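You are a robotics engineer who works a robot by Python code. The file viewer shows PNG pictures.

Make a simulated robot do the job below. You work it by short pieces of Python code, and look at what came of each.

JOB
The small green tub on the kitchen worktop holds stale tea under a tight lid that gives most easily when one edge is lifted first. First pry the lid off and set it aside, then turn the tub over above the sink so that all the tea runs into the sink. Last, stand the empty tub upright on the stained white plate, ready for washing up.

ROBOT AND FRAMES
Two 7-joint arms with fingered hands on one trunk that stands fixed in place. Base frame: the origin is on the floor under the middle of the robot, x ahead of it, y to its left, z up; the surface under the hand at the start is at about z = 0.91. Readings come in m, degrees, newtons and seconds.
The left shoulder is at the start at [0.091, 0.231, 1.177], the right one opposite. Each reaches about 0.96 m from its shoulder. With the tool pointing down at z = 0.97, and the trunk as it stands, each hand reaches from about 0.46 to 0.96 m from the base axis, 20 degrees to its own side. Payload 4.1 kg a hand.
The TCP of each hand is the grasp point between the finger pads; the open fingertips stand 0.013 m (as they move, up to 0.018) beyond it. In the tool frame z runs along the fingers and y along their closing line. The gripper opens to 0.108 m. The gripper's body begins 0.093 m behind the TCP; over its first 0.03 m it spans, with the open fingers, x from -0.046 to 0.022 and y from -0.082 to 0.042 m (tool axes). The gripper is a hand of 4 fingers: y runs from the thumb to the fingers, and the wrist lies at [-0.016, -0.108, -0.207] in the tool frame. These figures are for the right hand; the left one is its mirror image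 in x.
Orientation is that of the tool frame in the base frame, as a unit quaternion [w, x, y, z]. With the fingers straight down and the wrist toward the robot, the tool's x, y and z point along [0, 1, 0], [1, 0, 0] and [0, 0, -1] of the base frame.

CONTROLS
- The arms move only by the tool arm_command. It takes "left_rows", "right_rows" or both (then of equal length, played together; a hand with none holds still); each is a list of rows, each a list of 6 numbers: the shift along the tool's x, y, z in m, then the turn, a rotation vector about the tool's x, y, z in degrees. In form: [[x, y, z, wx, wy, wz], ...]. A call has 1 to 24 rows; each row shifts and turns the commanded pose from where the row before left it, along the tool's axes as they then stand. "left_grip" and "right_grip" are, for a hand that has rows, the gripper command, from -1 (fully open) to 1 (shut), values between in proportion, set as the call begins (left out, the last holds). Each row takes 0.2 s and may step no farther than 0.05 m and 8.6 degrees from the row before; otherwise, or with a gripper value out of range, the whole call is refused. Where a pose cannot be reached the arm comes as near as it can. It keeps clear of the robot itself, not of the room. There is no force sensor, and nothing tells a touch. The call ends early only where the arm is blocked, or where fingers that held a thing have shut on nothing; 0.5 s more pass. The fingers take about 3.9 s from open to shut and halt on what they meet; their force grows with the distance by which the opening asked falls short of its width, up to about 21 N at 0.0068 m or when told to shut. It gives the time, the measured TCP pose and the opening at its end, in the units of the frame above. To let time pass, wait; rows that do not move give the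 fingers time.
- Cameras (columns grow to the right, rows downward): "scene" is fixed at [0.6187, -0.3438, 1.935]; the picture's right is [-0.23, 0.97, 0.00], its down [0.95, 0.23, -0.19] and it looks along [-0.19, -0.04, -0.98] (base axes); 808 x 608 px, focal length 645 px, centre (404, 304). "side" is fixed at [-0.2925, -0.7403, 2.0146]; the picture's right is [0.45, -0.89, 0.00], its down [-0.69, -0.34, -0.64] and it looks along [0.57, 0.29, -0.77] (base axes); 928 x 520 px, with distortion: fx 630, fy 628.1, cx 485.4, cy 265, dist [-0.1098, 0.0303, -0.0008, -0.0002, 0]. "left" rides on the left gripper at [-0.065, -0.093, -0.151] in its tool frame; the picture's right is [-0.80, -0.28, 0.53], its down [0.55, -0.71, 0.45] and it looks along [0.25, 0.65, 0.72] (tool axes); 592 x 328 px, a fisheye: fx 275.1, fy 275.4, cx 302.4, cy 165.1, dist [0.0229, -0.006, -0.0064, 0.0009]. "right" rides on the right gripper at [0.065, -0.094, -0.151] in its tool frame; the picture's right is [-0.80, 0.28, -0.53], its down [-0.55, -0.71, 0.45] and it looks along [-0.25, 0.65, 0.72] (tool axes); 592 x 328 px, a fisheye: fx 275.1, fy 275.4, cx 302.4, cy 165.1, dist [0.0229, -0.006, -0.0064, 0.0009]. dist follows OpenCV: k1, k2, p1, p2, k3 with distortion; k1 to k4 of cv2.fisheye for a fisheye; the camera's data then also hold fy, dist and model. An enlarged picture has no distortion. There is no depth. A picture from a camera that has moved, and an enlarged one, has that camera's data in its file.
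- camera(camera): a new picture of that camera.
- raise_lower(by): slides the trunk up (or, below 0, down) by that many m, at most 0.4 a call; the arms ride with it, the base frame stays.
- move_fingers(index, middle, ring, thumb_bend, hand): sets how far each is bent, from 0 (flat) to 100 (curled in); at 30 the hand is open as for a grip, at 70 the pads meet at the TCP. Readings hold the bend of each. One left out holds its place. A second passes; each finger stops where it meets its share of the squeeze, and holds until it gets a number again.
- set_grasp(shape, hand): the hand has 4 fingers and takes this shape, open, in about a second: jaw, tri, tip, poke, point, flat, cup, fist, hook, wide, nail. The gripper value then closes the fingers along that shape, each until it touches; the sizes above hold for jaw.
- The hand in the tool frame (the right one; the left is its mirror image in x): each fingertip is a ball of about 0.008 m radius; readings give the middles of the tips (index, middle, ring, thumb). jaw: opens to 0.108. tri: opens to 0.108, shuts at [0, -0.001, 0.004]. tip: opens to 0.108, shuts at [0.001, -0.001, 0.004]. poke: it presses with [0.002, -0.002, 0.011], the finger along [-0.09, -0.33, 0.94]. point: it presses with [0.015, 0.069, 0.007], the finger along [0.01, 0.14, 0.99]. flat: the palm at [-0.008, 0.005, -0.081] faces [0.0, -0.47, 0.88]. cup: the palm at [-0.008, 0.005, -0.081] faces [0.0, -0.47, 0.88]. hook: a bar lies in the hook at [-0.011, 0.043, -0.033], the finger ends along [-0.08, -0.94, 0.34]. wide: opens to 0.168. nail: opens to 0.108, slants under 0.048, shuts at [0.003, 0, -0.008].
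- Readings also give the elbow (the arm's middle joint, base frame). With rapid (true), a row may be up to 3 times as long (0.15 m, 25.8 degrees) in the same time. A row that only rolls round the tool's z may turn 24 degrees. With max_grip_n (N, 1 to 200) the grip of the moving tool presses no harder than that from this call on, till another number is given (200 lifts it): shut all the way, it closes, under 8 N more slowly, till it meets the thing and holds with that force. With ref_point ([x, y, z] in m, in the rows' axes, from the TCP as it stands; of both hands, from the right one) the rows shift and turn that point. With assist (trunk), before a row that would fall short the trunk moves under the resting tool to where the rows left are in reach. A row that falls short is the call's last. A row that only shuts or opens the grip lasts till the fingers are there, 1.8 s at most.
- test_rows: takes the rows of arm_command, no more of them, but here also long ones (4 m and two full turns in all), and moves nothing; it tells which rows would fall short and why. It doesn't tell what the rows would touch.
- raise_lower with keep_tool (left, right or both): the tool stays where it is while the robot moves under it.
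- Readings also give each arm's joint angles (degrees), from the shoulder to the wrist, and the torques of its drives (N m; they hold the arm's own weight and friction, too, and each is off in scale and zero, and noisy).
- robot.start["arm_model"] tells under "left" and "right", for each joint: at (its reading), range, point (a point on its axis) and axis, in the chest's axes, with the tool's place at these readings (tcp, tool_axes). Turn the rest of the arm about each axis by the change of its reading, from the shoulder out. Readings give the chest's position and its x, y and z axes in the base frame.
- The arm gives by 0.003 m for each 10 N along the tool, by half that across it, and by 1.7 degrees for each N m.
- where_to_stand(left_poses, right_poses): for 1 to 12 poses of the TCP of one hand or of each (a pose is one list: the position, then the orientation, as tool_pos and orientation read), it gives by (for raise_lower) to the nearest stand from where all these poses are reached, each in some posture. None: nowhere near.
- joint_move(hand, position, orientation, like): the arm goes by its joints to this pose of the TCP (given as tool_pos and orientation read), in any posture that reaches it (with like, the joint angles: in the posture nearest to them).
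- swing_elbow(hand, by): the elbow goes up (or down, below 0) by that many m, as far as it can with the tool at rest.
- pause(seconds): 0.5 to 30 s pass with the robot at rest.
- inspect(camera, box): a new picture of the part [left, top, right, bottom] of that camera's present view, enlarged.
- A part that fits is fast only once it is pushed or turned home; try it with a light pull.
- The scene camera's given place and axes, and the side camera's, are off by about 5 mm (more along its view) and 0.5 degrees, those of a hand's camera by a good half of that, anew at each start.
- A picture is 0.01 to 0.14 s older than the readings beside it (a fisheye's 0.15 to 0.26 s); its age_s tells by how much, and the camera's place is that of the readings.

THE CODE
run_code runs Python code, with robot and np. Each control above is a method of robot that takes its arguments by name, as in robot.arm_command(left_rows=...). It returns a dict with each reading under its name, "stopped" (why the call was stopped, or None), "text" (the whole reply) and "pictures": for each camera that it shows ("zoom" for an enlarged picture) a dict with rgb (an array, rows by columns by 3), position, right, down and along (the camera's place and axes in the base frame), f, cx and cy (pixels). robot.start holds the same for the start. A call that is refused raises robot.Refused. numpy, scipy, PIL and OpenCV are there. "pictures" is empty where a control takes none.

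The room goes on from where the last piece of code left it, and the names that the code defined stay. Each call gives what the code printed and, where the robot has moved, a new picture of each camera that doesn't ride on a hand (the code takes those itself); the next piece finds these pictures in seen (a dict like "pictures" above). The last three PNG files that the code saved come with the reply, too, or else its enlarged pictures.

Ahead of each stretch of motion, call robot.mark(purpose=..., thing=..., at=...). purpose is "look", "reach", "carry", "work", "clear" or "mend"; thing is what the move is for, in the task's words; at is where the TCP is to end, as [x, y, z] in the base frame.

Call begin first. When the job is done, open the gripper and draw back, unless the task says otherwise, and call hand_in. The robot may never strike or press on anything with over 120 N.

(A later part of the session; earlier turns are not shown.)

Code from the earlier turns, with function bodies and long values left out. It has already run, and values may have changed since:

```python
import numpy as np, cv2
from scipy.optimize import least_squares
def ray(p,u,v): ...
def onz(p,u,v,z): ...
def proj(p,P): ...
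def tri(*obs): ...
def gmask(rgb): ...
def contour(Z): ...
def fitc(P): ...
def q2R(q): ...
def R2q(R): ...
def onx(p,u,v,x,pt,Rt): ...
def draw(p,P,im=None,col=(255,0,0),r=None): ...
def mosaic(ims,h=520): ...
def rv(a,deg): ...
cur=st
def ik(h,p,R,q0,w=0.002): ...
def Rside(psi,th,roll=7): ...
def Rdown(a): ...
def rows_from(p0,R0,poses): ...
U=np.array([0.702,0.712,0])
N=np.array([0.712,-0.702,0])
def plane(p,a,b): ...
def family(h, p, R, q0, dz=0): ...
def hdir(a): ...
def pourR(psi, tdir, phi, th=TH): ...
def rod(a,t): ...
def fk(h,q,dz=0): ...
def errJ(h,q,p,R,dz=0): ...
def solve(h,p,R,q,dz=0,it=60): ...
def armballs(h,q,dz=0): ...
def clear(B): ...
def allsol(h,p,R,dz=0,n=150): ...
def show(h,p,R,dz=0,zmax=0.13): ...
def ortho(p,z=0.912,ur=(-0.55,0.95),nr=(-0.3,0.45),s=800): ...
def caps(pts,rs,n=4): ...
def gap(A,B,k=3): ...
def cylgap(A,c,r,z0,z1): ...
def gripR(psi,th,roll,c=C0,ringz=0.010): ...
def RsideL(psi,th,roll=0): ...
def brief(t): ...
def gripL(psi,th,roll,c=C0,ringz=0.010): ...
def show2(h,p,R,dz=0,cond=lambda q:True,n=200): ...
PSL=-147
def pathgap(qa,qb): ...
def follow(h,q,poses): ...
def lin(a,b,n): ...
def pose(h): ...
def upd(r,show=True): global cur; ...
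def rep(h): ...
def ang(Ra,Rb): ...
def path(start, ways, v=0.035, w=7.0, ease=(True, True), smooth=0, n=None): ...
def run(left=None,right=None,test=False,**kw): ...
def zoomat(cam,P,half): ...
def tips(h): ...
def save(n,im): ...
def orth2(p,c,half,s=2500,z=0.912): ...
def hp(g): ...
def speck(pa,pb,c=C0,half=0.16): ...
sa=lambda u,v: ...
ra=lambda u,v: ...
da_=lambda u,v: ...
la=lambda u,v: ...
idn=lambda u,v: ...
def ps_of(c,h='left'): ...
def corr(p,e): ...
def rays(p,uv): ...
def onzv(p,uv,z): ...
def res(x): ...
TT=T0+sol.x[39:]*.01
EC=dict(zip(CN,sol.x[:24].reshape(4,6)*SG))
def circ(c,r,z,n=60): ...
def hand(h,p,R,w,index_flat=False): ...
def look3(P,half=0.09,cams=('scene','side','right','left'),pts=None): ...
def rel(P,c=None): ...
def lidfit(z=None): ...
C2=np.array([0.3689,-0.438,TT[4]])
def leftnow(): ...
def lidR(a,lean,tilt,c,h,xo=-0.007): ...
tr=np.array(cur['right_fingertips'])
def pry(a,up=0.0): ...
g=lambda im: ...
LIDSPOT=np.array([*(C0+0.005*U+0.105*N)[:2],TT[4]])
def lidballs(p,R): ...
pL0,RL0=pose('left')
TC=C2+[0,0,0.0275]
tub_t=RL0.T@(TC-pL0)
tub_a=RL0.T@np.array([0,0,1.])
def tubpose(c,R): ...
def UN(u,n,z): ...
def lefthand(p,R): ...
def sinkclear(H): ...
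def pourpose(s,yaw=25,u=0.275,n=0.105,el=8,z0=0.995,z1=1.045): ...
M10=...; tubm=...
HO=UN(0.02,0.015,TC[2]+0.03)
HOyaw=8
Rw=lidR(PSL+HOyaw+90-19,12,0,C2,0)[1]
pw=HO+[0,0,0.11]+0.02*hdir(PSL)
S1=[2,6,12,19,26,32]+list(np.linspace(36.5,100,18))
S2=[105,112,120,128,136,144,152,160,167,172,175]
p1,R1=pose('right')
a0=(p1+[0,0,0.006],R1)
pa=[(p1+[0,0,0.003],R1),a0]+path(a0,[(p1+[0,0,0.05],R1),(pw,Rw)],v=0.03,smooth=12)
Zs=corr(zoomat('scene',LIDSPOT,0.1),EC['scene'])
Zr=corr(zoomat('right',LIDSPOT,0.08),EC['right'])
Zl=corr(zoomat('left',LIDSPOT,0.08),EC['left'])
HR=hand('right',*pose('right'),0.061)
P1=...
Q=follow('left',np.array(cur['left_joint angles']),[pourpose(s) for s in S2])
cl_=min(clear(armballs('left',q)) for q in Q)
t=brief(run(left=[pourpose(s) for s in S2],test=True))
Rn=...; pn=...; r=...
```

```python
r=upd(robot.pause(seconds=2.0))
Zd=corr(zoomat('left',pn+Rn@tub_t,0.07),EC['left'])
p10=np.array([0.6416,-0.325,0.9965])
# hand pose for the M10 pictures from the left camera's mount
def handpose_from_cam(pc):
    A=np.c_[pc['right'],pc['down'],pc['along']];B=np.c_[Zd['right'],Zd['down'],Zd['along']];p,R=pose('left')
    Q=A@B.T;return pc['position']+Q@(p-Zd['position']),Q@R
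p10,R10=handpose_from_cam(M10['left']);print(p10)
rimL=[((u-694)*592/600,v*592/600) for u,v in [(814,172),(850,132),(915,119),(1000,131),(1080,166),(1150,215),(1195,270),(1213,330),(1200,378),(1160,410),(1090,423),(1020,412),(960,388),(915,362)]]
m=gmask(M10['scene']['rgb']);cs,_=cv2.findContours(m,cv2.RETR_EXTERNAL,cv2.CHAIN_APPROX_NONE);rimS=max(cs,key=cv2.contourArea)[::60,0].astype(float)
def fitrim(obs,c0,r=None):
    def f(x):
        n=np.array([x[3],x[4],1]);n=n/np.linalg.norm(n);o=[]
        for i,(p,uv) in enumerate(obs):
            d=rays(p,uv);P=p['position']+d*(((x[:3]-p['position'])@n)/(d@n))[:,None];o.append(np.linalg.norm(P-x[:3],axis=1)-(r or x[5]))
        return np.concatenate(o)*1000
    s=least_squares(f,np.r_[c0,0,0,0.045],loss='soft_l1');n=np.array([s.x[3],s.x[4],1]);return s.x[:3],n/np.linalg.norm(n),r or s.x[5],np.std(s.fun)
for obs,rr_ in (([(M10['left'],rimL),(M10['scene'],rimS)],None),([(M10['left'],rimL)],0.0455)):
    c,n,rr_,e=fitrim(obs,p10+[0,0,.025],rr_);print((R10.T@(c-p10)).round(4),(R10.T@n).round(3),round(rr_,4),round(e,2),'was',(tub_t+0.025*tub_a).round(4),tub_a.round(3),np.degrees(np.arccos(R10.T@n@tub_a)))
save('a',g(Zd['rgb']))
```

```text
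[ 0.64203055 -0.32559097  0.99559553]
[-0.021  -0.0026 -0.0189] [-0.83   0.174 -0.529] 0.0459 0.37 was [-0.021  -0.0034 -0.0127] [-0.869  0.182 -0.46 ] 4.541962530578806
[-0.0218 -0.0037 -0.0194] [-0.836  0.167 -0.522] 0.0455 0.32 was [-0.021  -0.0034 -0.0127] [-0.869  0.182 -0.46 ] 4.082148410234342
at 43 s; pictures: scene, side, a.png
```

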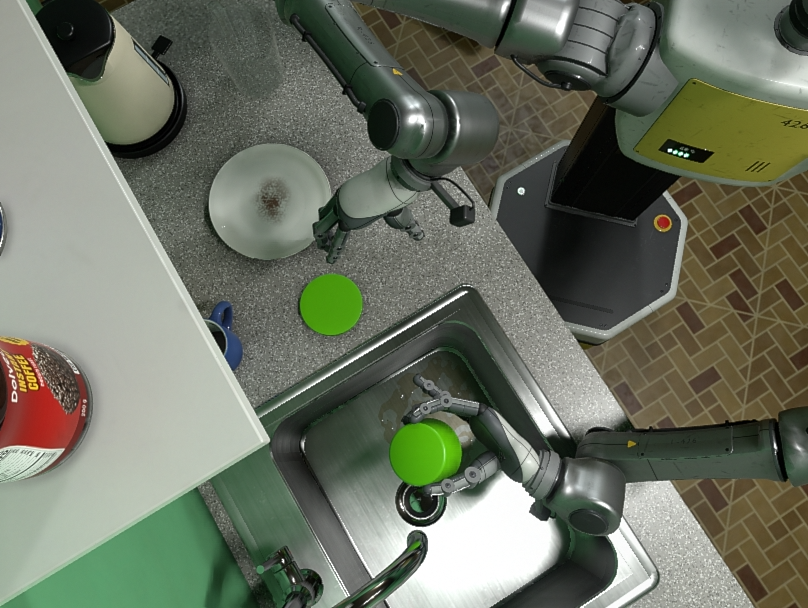

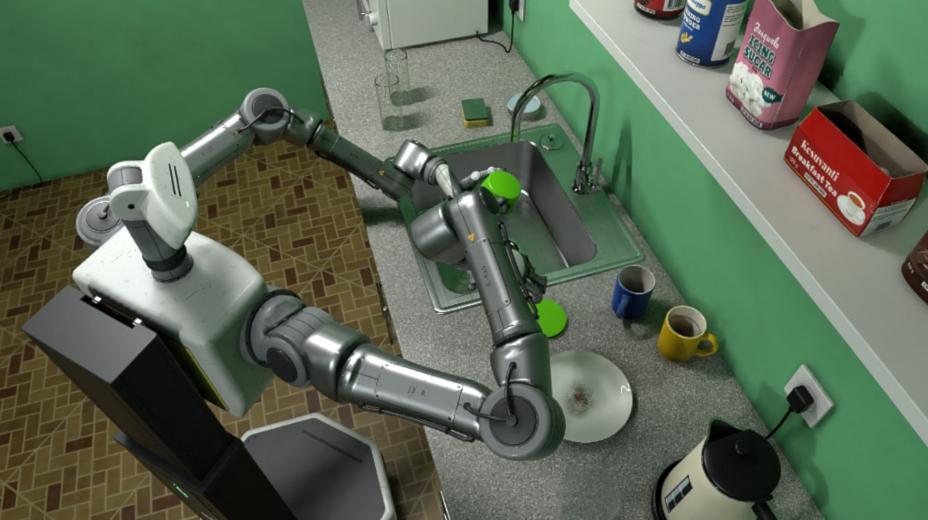

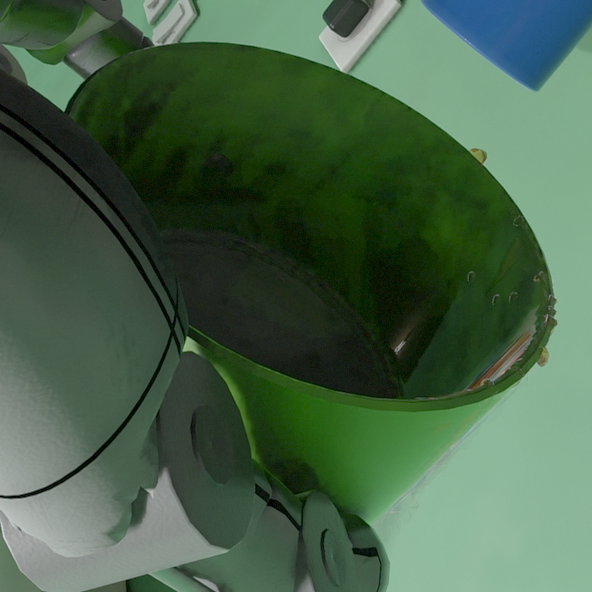

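```python
rim_t=np.array([-0.0213,-0.003,-0.019]);ax_t=np.array([-0.833,0.171,-0.526]);ax_t/=np.linalg.norm(ax_t)
def level(R,a):
    v=R@a;c=np.cross(v,[0,0,1]);return rv(c,np.degrees(np.arcsin(np.linalg.norm(c))))@R
RH=level(rv([0,0,1],HOyaw)@RL0,ax_t);RIM=np.r_[HO[:2],0.986];pH=RIM-RH@rim_t
def leftat(p,R):
    t=np.array(cur['left_fingertips'])
    H=hand('left',p,R,(t[1,1]+t[2,1])/2,True);H['thumb']=hand('left',p,R,-t[3,1]+0.004,True)['thumb']
    for k in ('middle','ring'):H[k][:,:3]+=0.003*R[:,2]
    return H
HL=leftat(pH,RH)
for da in [19,25,31]:
  for xo in [-0.005,-0.008]:
    pg,Rg=lidR(PSL+HOyaw+90-da,12,1,RIM,-0.007,xo)
    print(da,xo,((pg+tr@Rg.T)[:,2]-RIM[2]).round(4),gap(HL,hand('right',pg,Rg,.052),2),gap(HL,hand('right',pg,Rg,.06),1))
pg,Rg=lidR(PSL+HOyaw+90-25,12,1,RIM,-0.007,-0.006)
backS=[172,167]+list(np.arange(159,10,-8.2))
back=[pourpose(s) for s in backS]
back+=path(back[-1],[(pourpose(0)[0]-0.02*U,pourpose(0)[1]),(pH+0.09*U+[0,0,0.015],rv([0,0,1],4)@RH),(pH,RH)],v=0.035,w=7,ease=(False,True),smooth=20)
Q=follow('left',np.array(cur['left_joint angles']),back);print(len(back),Q[-1].round(),min(clear(armballs('left',q)) for q in Q),min(gap(lefthand(*x),HR,1)[0] for x in back))
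print(brief(run(left=back[1::2]+back[-1:],test=True)))
PLC=np.array([0.3105,-0.6485,0.9155])
for yaw in [30,50,65]:
    Qy=rv([0,0,1],yaw);pp=PLC+[0,0,0.05]+Qy@(pg-RIM)
    seq=[(pg,Rg),(pg+[0,0,0.03]+0.04*hdir(PSL),Rg),(pp+[0,0,0.04],Qy@Rg),(pp,Qy@Rg),(pp+[0,0,0.15],Qy@Rg)]
    q=follow('right',np.array(cur['right_joint angles']),path(pose('right'),seq[:4],v=0.01,w=2))[-1]
    print(yaw,brief(run(right=seq,test=True)),q.round(),fk('right',q)[2][[3,5]].round(2).tolist())
```

```text
19 -0.005 [-0.0062 -0.0102 -0.0099 -0.0052] [(0.001, 'thumb', 'thumb'), (0.004, 'middle', 'index')] [(0.003, 'thumb', 'thumb')]
19 -0.008 [-0.0056 -0.0096 -0.0093 -0.0045] [(-0.001, 'thumb', 'thumb'), (0.003, 'middle', 'index')] [(0.001, 'thumb', 'thumb')]
25 -0.005 [-0.0062 -0.0102 -0.0099 -0.0052] [(-0.003, 'thumb', 'thumb'), (0.008, 'middle', 'index')] [(-0.001, 'thumb', 'thumb')]
25 -0.008 [-0.0056 -0.0096 -0.0093 -0.0045] [(-0.004, 'thumb', 'thumb'), (0.007, 'middle', 'index')] [(-0.003, 'thumb', 'thumb')]
31 -0.005 [-0.0062 -0.0102 -0.0099 -0.0052] [(-0.007, 'thumb', 'thumb'), (0.011, 'middle', 'index')] [(-0.006, 'thumb', 'thumb')]
31 -0.008 [-0.0056 -0.0096 -0.0093 -0.0045] [(-0.008, 'thumb', 'thumb'), (0.01, 'middle', 'index')] [(-0.007, 'thumb', 'thumb')]
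32 [ 110.   -4. -105.   84.  126.   18.   46.] 0.05055194346096652 (0.065, 'tub', 'thumb')
OK
30 OK [ -39.   59.   61.  112. -111.   80. -149.] [[-0.1, -0.56, 1.03], [0.2, -0.61, 1.16]]
50 OK [ -37.   58.   60.  104.  -99.   79. -175.] [[-0.09, -0.57, 1.02], [0.19, -0.65, 1.16]]
65  row 3, 4, 5 (row 3: joint 7 at its end (1 is at the shoulder); short by 0.031 m and 10.0 degrees; another posture of the arm reaches the last pose;  [ -34.   59.   58.   97.  -91.   82. -192.] [[-0.08, -0.57, 1.02], [0.2, -0.69, 1.16]]
at 43 s; pictures: scene, side
```

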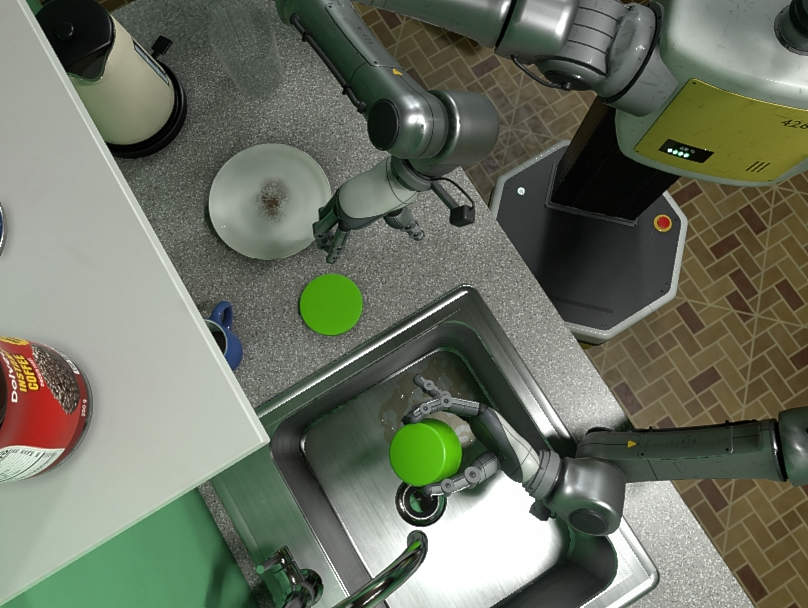

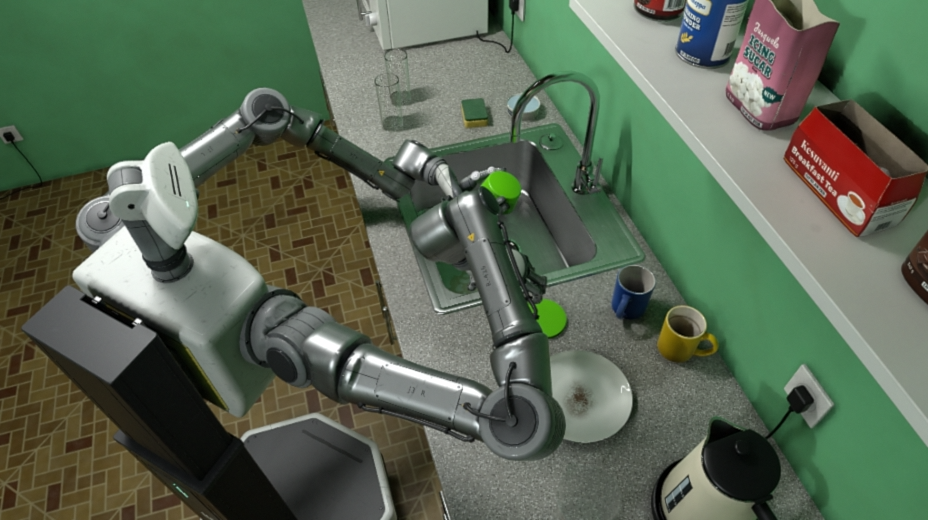

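```python
pg,Rg=lidR(PSL+HOyaw+90-18,12,0.5,RIM,-0.0065,-0.004)
print(((pg+tr@Rg.T)[:,2]-RIM[2]).round(4),gap(HL,hand('right',pg,Rg,.052),3))
nb=len(backS)
back1=[pourpose(s) for s in backS]+[pourpose(5),pourpose(1)]
print(len(back1),backS[-1])
robot.mark(purpose='carry',thing='small green tub',at=list(map(float,pH)))
r=run(left=back1);rep('left')
back2=path(pose('left'),[(pH+0.1*U+[0,0,0.014],rv([0,0,1],4)@RH),(pH,RH)],v=0.035,w=7,smooth=20)
pr1=pose('right');rp=[pr1]*(len(back2)-5)+path(pr1,[(pg+[0,0,0.04],Rg)],n=5)
Q=follow('left',np.array(cur['left_joint angles']),back2);cl_=min(clear(armballs('left',q)) for q in Q)
gm=min(gap(leftat(*a),hand('right',*b,.061),1)[0] for a,b in zip(back2,rp));t=brief(run(left=back2,right=rp,test=True));print(Q[-1].round(),cl_,gm,t)
if not r['stopped'] and t=='OK' and cl_>0.015 and gm[0]>0.015:
    r=run(left=back2,right=rp);rep('left');rep('right')
    pn,Rn=pose('left');RIMn=pn+Rn@rim_t;print(RIMn,RIM,Rn@ax_t)
    M12=look3(RIMn-[0,0,.01],0.085,cams=('scene','side','right','left'),pts=np.r_[circ(RIMn,0.0457,RIMn[2],30),tips('right')])
```

```text
[-0.0054 -0.0094 -0.0091 -0.0054] [(0.002, 'thumb', 'thumb'), (0.005, 'middle', 'index'), (0.012, 'middle', 'middle')]
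23 11.400000000000205
left t 48.4 [0.6494, -0.3263, 0.9958] gap 0.1415 bend [2.0, 45.0, 49.0, 37.0] 
  q [ 93.4  14.3 -99.5  74.2  83.2  11.   78.5] elbow [0.4736, 0.1801, 1.1754] clr 0.087 chest [0.0029, -0.0037, 1.1528] 
  tq [24.86, 7.09, 9.95, -0.69, -0.59, 1.57, -0.13]
[ 109.   -4. -104.   84.  126.   18.   46.] 0.07155583173672658 (0.022, 'index', 'index') OK
left t 51.6 [0.3959, -0.4455, 0.9606] gap 0.1415 bend [2.0, 45.0, 49.0, 37.0] 
  q [ 77.7  -1.3 -83.2  85.4  43.1 -13.   93.5] elbow [0.4364, 0.1114, 1.0571] clr 0.050 chest [0.0024, -0.0041, 1.153] 
  tq [19.89, 1.82, 11.79, 3.21, -0.7, 1.24, -0.31]
right t 51.6 [0.3974, -0.4356, 1.0248] gap 0.1053 bend [30.0, 30.0, 30.0, 31.0] 
  q [ -19.   103.    33.9  135.4 -108.1   95.4  -64.9] elbow [0.0837, -0.6105, 1.2498] clr 0.219 chest [0.0024, -0.0041, 1.153] 
  tq [6.64, 11.55, 8.94, -2.77, -0.08, -0.15, -0.05]
[ 0.39448536 -0.43652156  0.98782272] [ 0.39772 -0.43829  0.986  ] [7.60874143e-04 5.46958426e-04 9.99999561e-01]
at 52 s; pictures: scene, side, a.png, b.png
```

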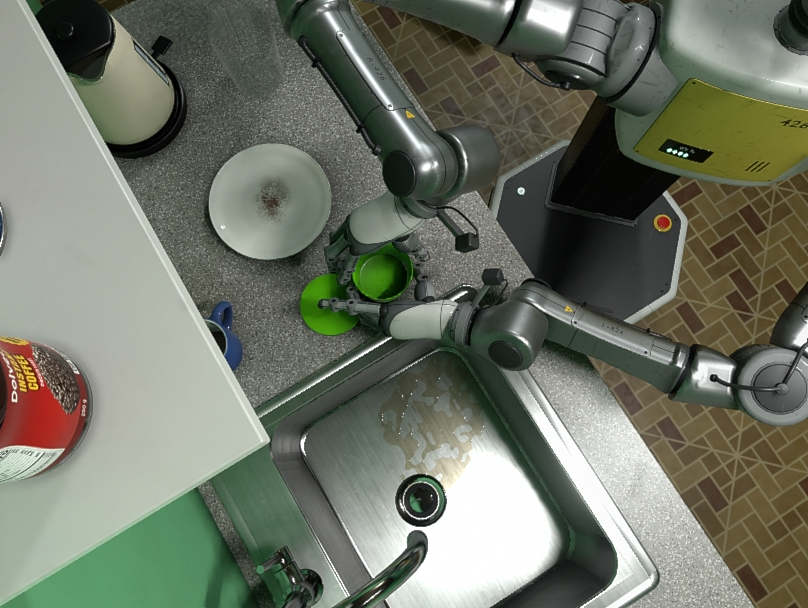

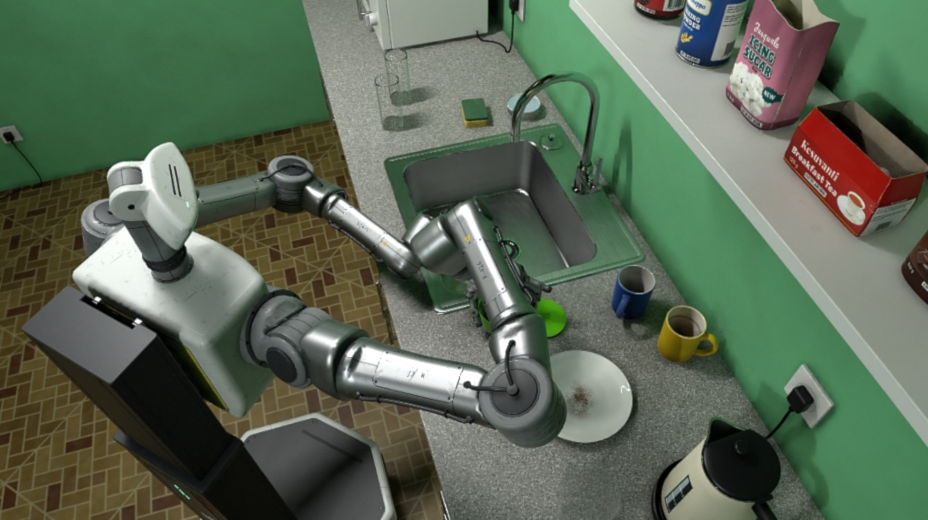

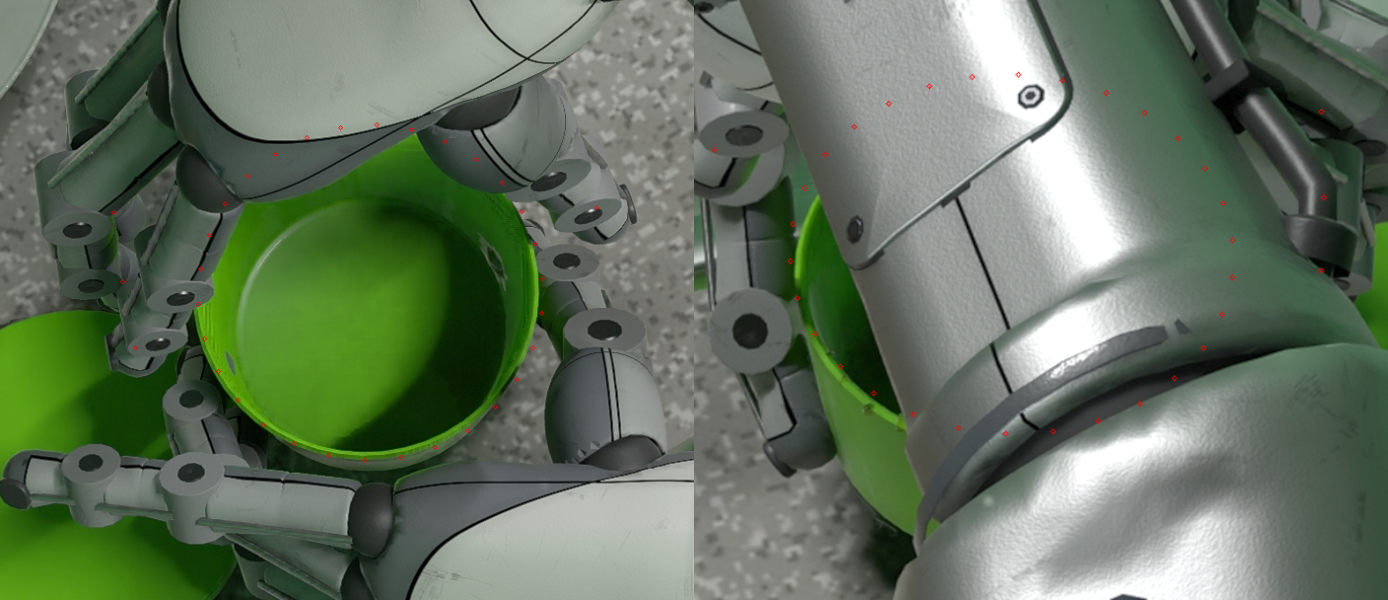

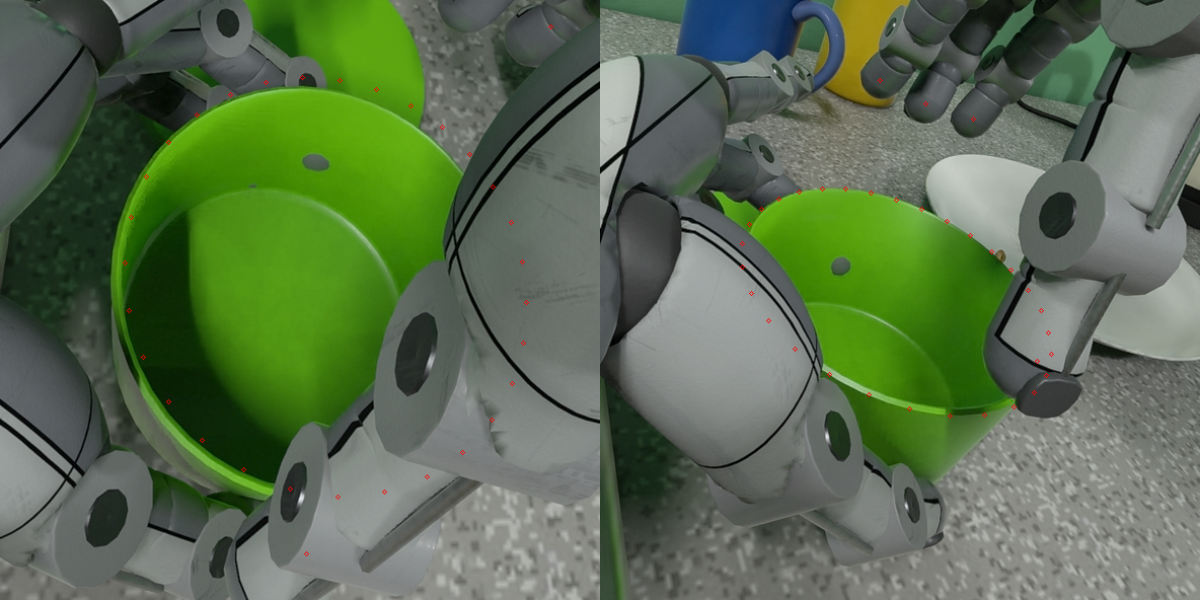

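```python
RIMe=np.array([0.3952,-0.4378,0.9877])
pg2=pg+RIMe-RIM
robot.mark(purpose='reach',thing='small green tub',at=list(map(float,pg2)))
r=run(right=path(pose('right'),[(pg2+[0,0,0.012],Rg),(pg2,Rg)],v=0.013,smooth=5));rep('right');print(rel(tips('right'),RIMe),cur['left_tool_pos'])
if not r['stopped'] and abs(pose('right')[0][2]-pg2[2])<0.003:
    r=upd(robot.arm_command(right_rows=[[0]*6],right_grip=1,max_grip_n=12));rep('right');print(rel(tips('right'),RIMe),cur['right_fingertips']);rep('left')
M13=look3(RIMe-[0,0,.01],0.08,cams=('scene','right','left'),pts=np.r_[circ(RIMe,0.0457,RIMe[2],30),tips('right')])
```

```text
right t 52.9 [0.3992, -0.4364, 0.984] gap 0.1053 bend [30.0, 30.0, 30.0, 31.0] 
  q [ -21.2  106.    26.6  136.7 -113.    88.4  -59.3] elbow [0.091, -0.6068, 1.2646] clr 0.223 chest [0.0025, -0.0042, 1.1531] 
  tq [6.94, 10.18, 9.43, -1.43, -0.04, 0.21, -0.04]
[[-0.0038  0.0631  0.0632 -0.0064]
 [ 0.0149  0.0609  0.0626 -0.01  ]
 [ 0.033   0.0573  0.0661 -0.0098]
 [-0.0081 -0.0601  0.0606 -0.0066]] [0.3961, -0.4454, 0.9605]
right t 54.6 [0.3996, -0.4368, 0.9836] gap 0.0839 bend [39.0, 38.0, 41.0, 40.0] 
  q [ -21.1  106.4   26.4  136.7 -112.8   88.1  -59.1] elbow [0.0928, -0.6053, 1.2649] clr 0.223 chest [0.0024, -0.0042, 1.1531] 
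  tq [8.03, 11.25, 8.97, -2.67, -0.43, 0.37, 0.0]
[[-0.0054  0.0517  0.052  -0.0075]
 [ 0.0132  0.0496  0.0513 -0.0106]
 [ 0.0304  0.0439  0.0534 -0.0113]
 [-0.0075 -0.0489  0.0494 -0.0066]] [[0.0091, 0.0492, 0.0049], [-0.0098, 0.0504, 0.004], [-0.0275, 0.0478, 0.0009], [-0.0061, -0.0502, 0.0018]]
left t 54.6 [0.3963, -0.4456, 0.9605] gap 0.1412 bend [2.0, 44.0, 48.0, 38.0] 
  q [ 77.8  -1.3 -83.3  85.3  43.1 -12.8  93.7] elbow [0.4364, 0.1114, 1.0571] clr 0.050 chest [0.0024, -0.0042, 1.1531] 
  tq [19.15, 1.17, 10.83, 4.59, -0.87, 1.42, -0.15]
at 55 s; pictures: scene, side, a.png, b.png
```

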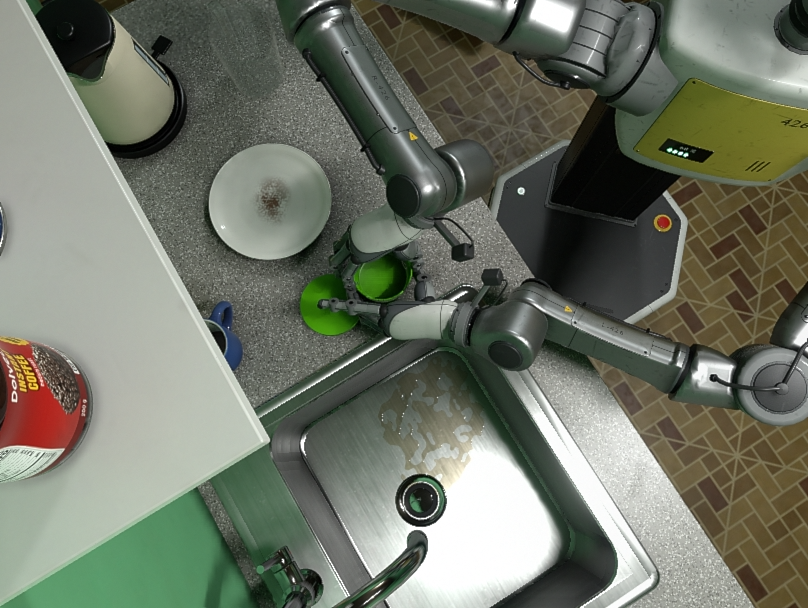

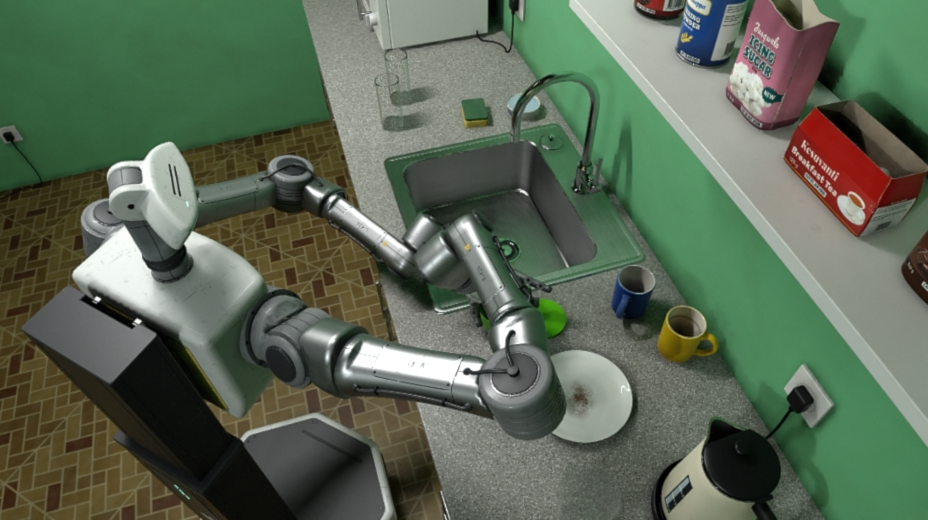

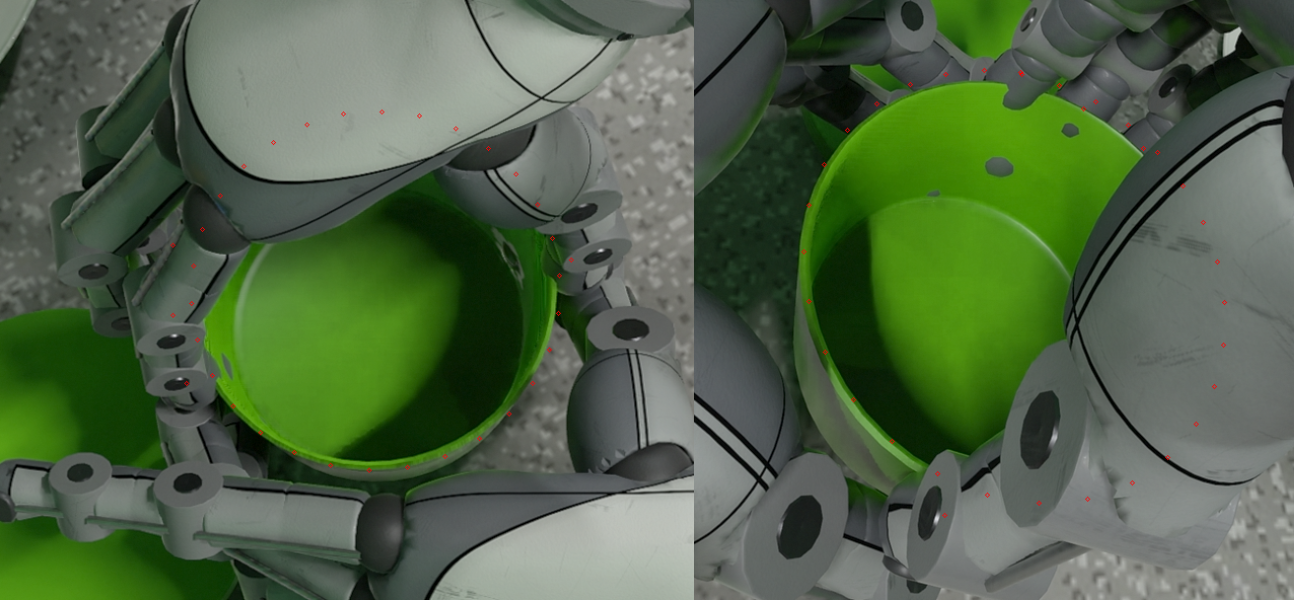

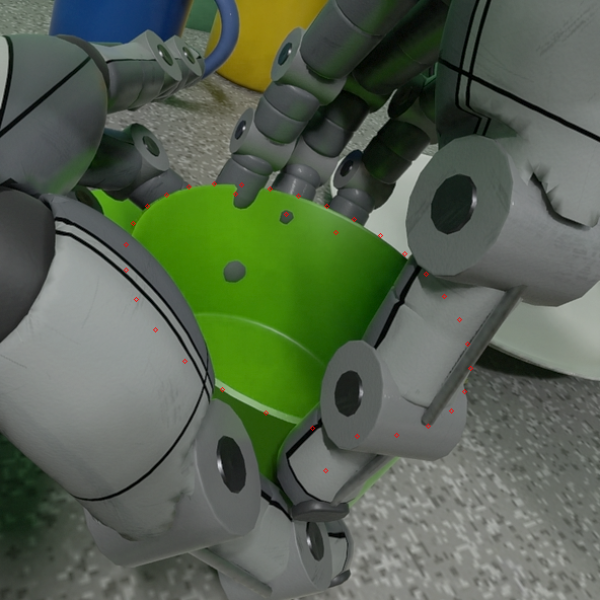

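```python
pn,Rn=pose('left');pLend=pn-0.16*hdir(PSL+HOyaw)+[0,0,0.11]-0.05*N
robot.mark(purpose='clear',thing='small green tub',at=list(map(float,pLend)))
r=upd(robot.move_fingers(middle=32,ring=32,thumb_bend=27,hand='left'));rep('left');rep('right');print(rel(tips('left'),RIMe))
M14=look3(RIMe-[0,0,.01],0.08,cams=('scene','right','left'),pts=np.r_[circ(RIMe,0.0457,RIMe[2],30),circ(RIMe,0.039,RIMe[2]-0.048,30)])
```

```text
left t 56.7 [0.3971, -0.4462, 0.9591] gap 0.1518 bend [2.0, 32.0, 32.0, 24.0] 
  q [ 77.8  -1.3 -83.4  85.   43.2 -12.6  93.6] elbow [0.4371, 0.108, 1.056] clr 0.049 chest [0.0024, -0.0042, 1.1531] 
  tq [18.87, 0.84, 11.07, 2.99, -1.02, 1.17, -0.11]
right t 56.7 [0.4, -0.4371, 0.9836] gap 0.0836 bend [39.0, 38.0, 41.0, 40.0] 
  q [ -21.1  106.4   26.4  136.6 -112.9   88.   -59.1] elbow [0.0928, -0.6053, 1.2649] clr 0.223 chest [0.0024, -0.0042, 1.1531] 
  tq [6.85, 11.72, 8.84, -1.84, -0.05, 0.15, 0.03]
[[-0.0214  0.1011  0.1033  0.0099]
 [-0.0053  0.0672  0.0674 -0.0292]
 [-0.0186  0.0672  0.0697 -0.0421]
 [ 0.0067 -0.0523  0.0528 -0.0467]]
at 57 s; pictures: scene, side, a.png, b.png
```

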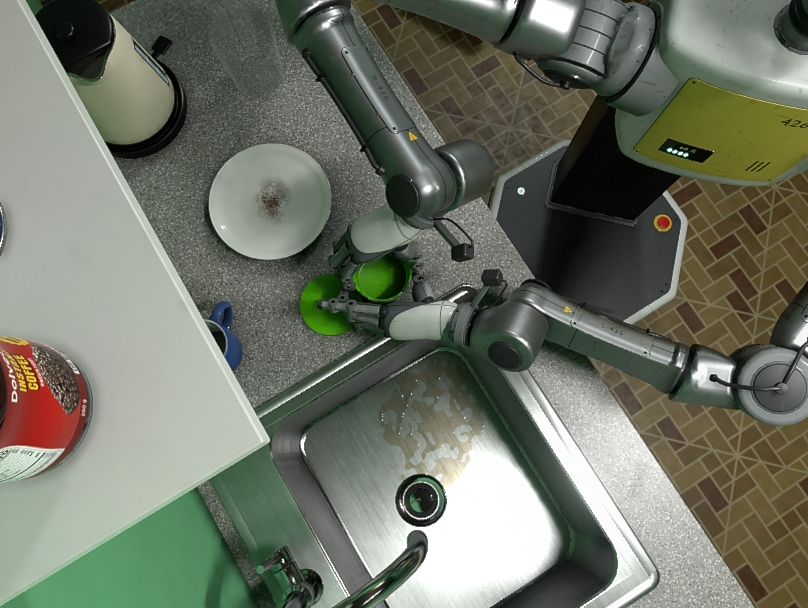

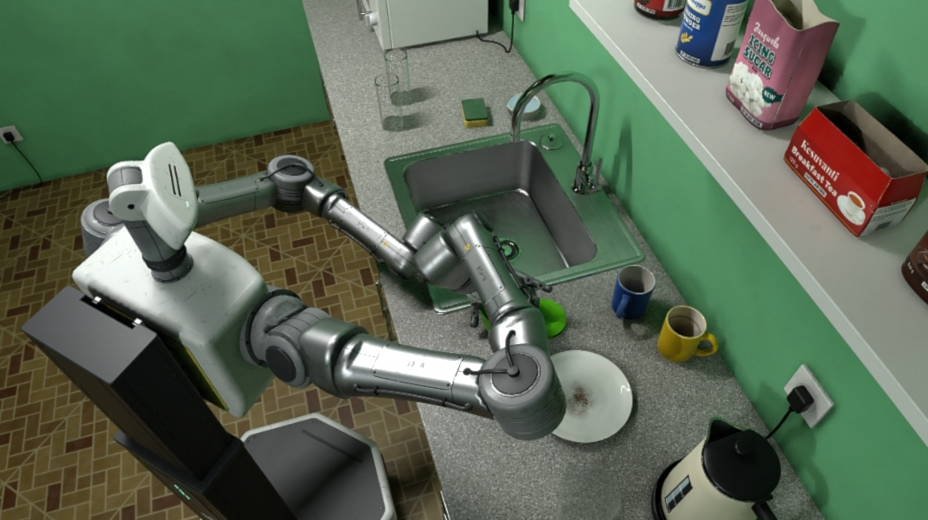

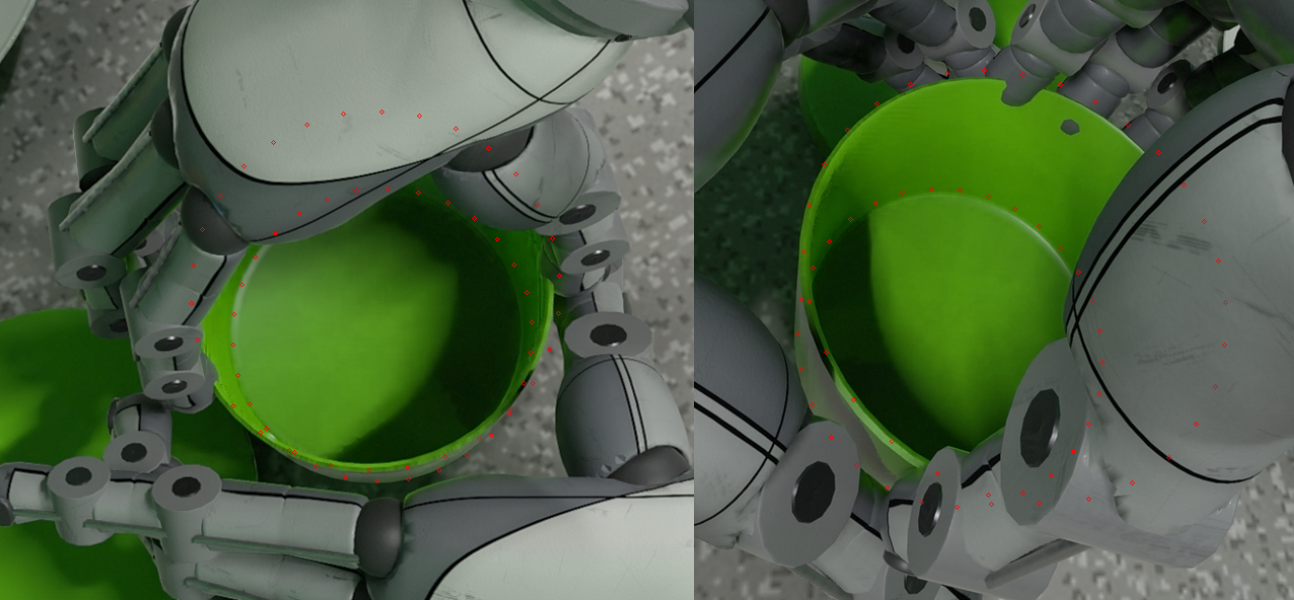

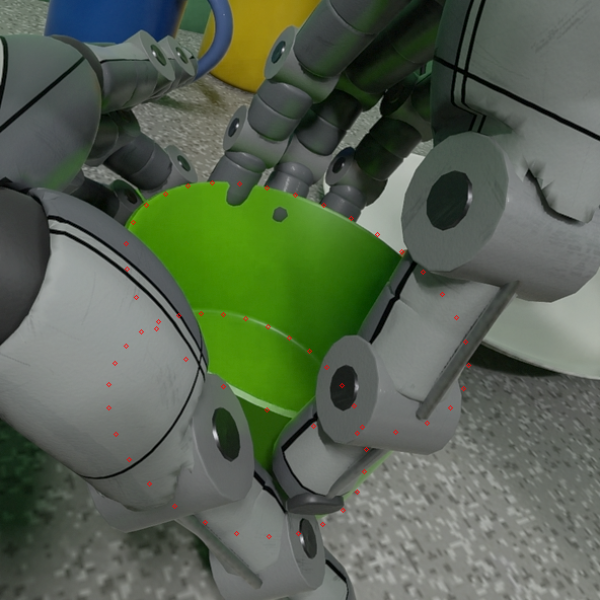

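```python
pn,Rn=pose('left');p1,R1=pose('right')
RIMe=np.array([0.3957,-0.4388,0.9877])
rimR_t=R1.T@(RIMe-p1);axR_t=R1.T@np.array([0,0,1.])
fw=hdir(PSL+HOyaw)
Rpl=rv([0,0,1],20)@R1;ppl=PLC+[0,0,0.0505]-Rpl@rimR_t
rp=path((p1,R1),[(p1+0.03*fw+[0,0,0.022],R1),(ppl+[0,0,0.045],Rpl),(ppl+[0,0,0.012],Rpl)],v=0.026,w=6,smooth=14)
pLend=pn-0.17*fw+[0,0,0.09]-0.04*N
lp=path((pn,Rn),[(pn-0.05*fw-0.006*N,Rn),(pLend,Rn)],smooth=14,n=len(rp))
def LH(p,R): return hand('left',p,R,0.06,True)
print([gap(LH(*a),hand('right',*b,.05),1)[0][0] for a,b in zip(lp,rp)][:5],[cylgap(LH(*a),b[0]+b[1]@rimR_t,0.044,(b[0]+b[1]@rimR_t)[2]-.05,(b[0]+b[1]@rimR_t)[2])[0] for a,b in zip(lp,rp)][:4])
Q=follow('right',np.array(cur['right_joint angles']),rp);JUG=np.array([0.089,-0.737,0])
jg=min(cylgap({'arm':armballs('right',q),**hand('right',*b,.05)},JUG,0.065,0.9,1.035)[0] for q,b in zip(Q,rp));t=brief(run(left=lp,right=rp,test=True));print(len(rp),Q[-1].round(),jg,min(clear(armballs('right',q)) for q in Q),t)
if t=='OK' and jg[0]>0.03:
    robot.mark(purpose='carry',thing='small green tub',at=list(map(float,ppl)))
    r=run(left=lp,right=rp);rep('left');rep('right')
    p2,R2=pose('right');c=p2+R2@rimR_t;print(c,R2@axR_t)
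    M15=look3(PLC+[0,0,.03],0.105,pts=np.r_[circ(c,0.0457,c[2],30),circ(c,0.0395,c[2]-0.05,30)])
```

```text
[0.014, 0.041, 0.072, 0.104, 0.135] [(0.0006, 'thumb'), (0.0167, 'thumb'), (0.0432, 'middle'), (0.0693, 'middle')]
13 [ -40.   60.   63.  113. -112.   81. -144.] (0.0411, 'arm') 0.04952941677921584 OK
left t 59.8 [0.4966, -0.3069, 1.0498] gap 0.1519 bend [2.0, 32.0, 32.0, 21.0] 
  q [ 97.5  23.5 -97.   97.5  58.9   7.4  97.3] elbow [0.4752, 0.2281, 1.2223] clr 0.136 chest [0.0028, -0.0028, 1.1531] 
  tq [22.64, 6.47, 10.78, -1.07, -0.55, 1.32, -0.11]
right t 59.8 [0.3136, -0.646, 0.9727] gap 0.0836 bend [39.0, 38.0, 41.0, 40.0] 
  q [ -40.9   59.6   63.5  113.4 -111.7   80.4 -144.6] elbow [-0.1055, -0.5671, 1.0412] clr 0.055 chest [0.0028, -0.0028, 1.1531] 
  tq [-3.55, 13.13, 10.72, 1.11, 0.53, -0.95, 0.06]
[ 0.31016765 -0.64908152  0.97681257] [ 0.00471725 -0.00118974  0.99998817]
at 60 s; pictures: scene, side, a.png, b.png
```

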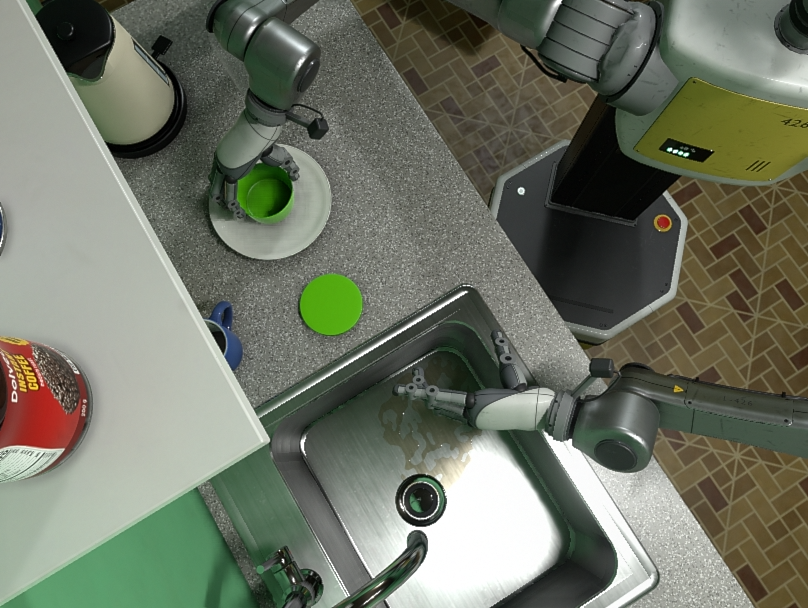

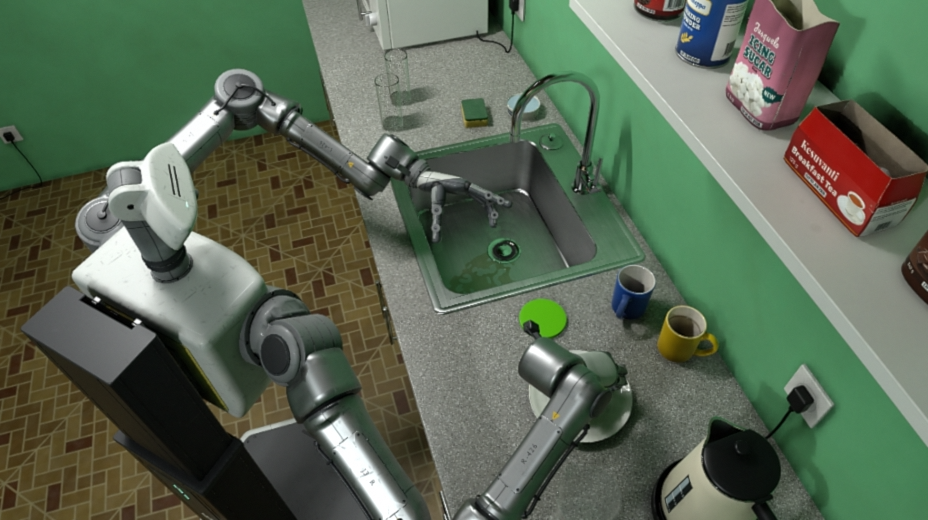

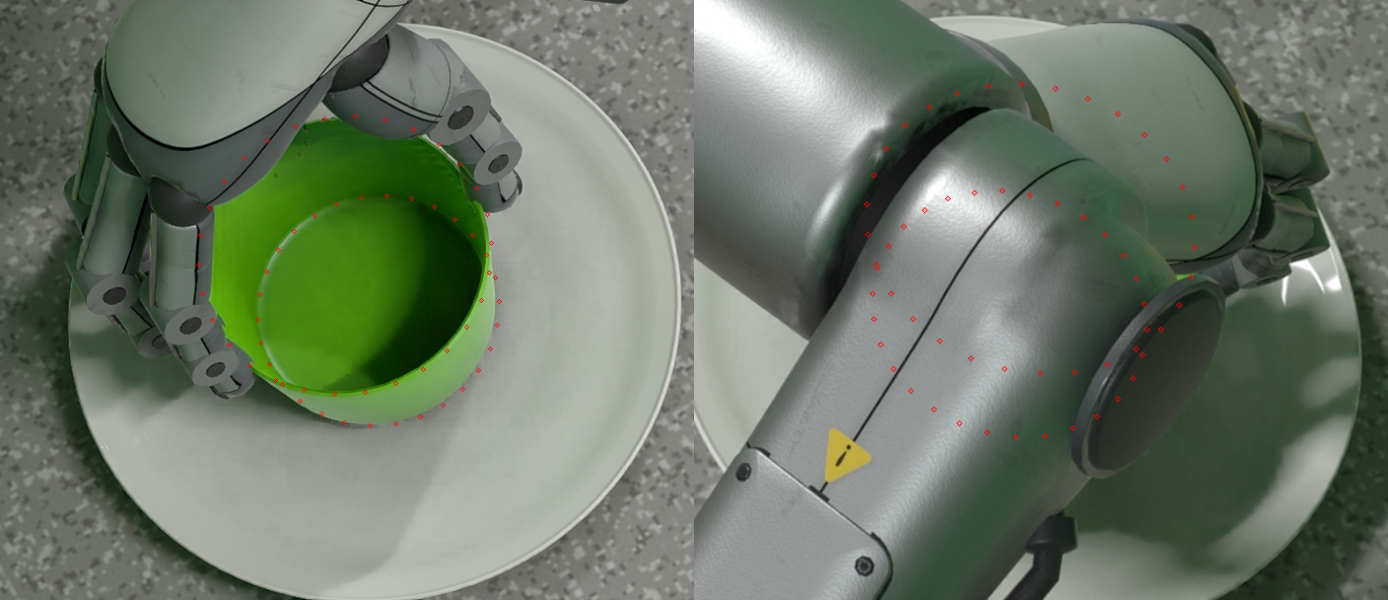

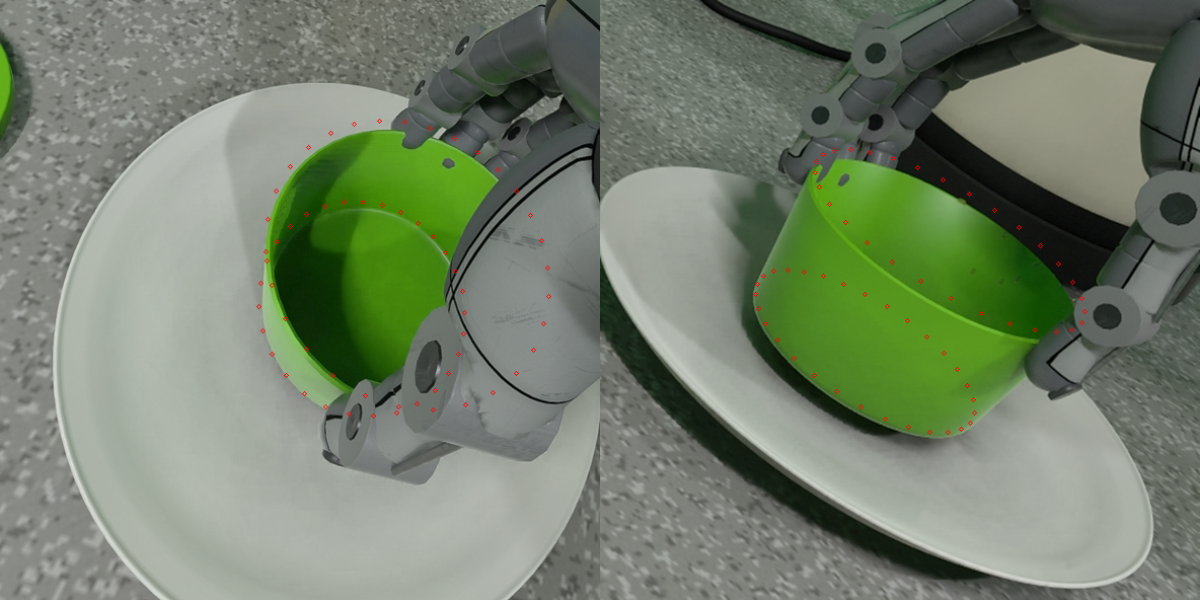

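```python
p2,R2=pose('right')
r=run(right=[(p2-[0,0,d],R2) for d in (0.003,0.006,0.0085,0.0103)]);rep('right')
p3,R3=pose('right');c=p3+R3@rimR_t;print(c,cur['right_fingertips'])
M16=look3(PLC+[0,0,.03],0.105,cams=('right','left'),pts=np.r_[circ(c,0.0457,c[2],30),circ(c,0.0395,c[2]-0.05,30)])
Zl=corr(zoomat('left',PLC+[0.01,0.02,.012],0.055),EC['left']);save('b',g(Zl['rgb']))
```

```text
right t 61.1 [0.3142, -0.6464, 0.9658] gap 0.0835 bend [39.0, 38.0, 41.0, 40.0] 
  q [ -40.9   59.    62.5  113.4 -112.3   79.4 -144.7] elbow [-0.1083, -0.5658, 1.0418] clr 0.054 chest [0.0018, -0.0027, 1.1532] 
  tq [-4.11, 12.17, 7.82, 0.24, 0.45, -0.32, -0.19]
[ 0.31075978 -0.64948421  0.96990397] [[0.0096, 0.0497, 0.004], [-0.0095, 0.0525, 0.0036], [-0.0275, 0.0478, 0.0009], [-0.0062, -0.0494, 0.0018]]
at 61 s; pictures: scene, side, a.png, b.png
```

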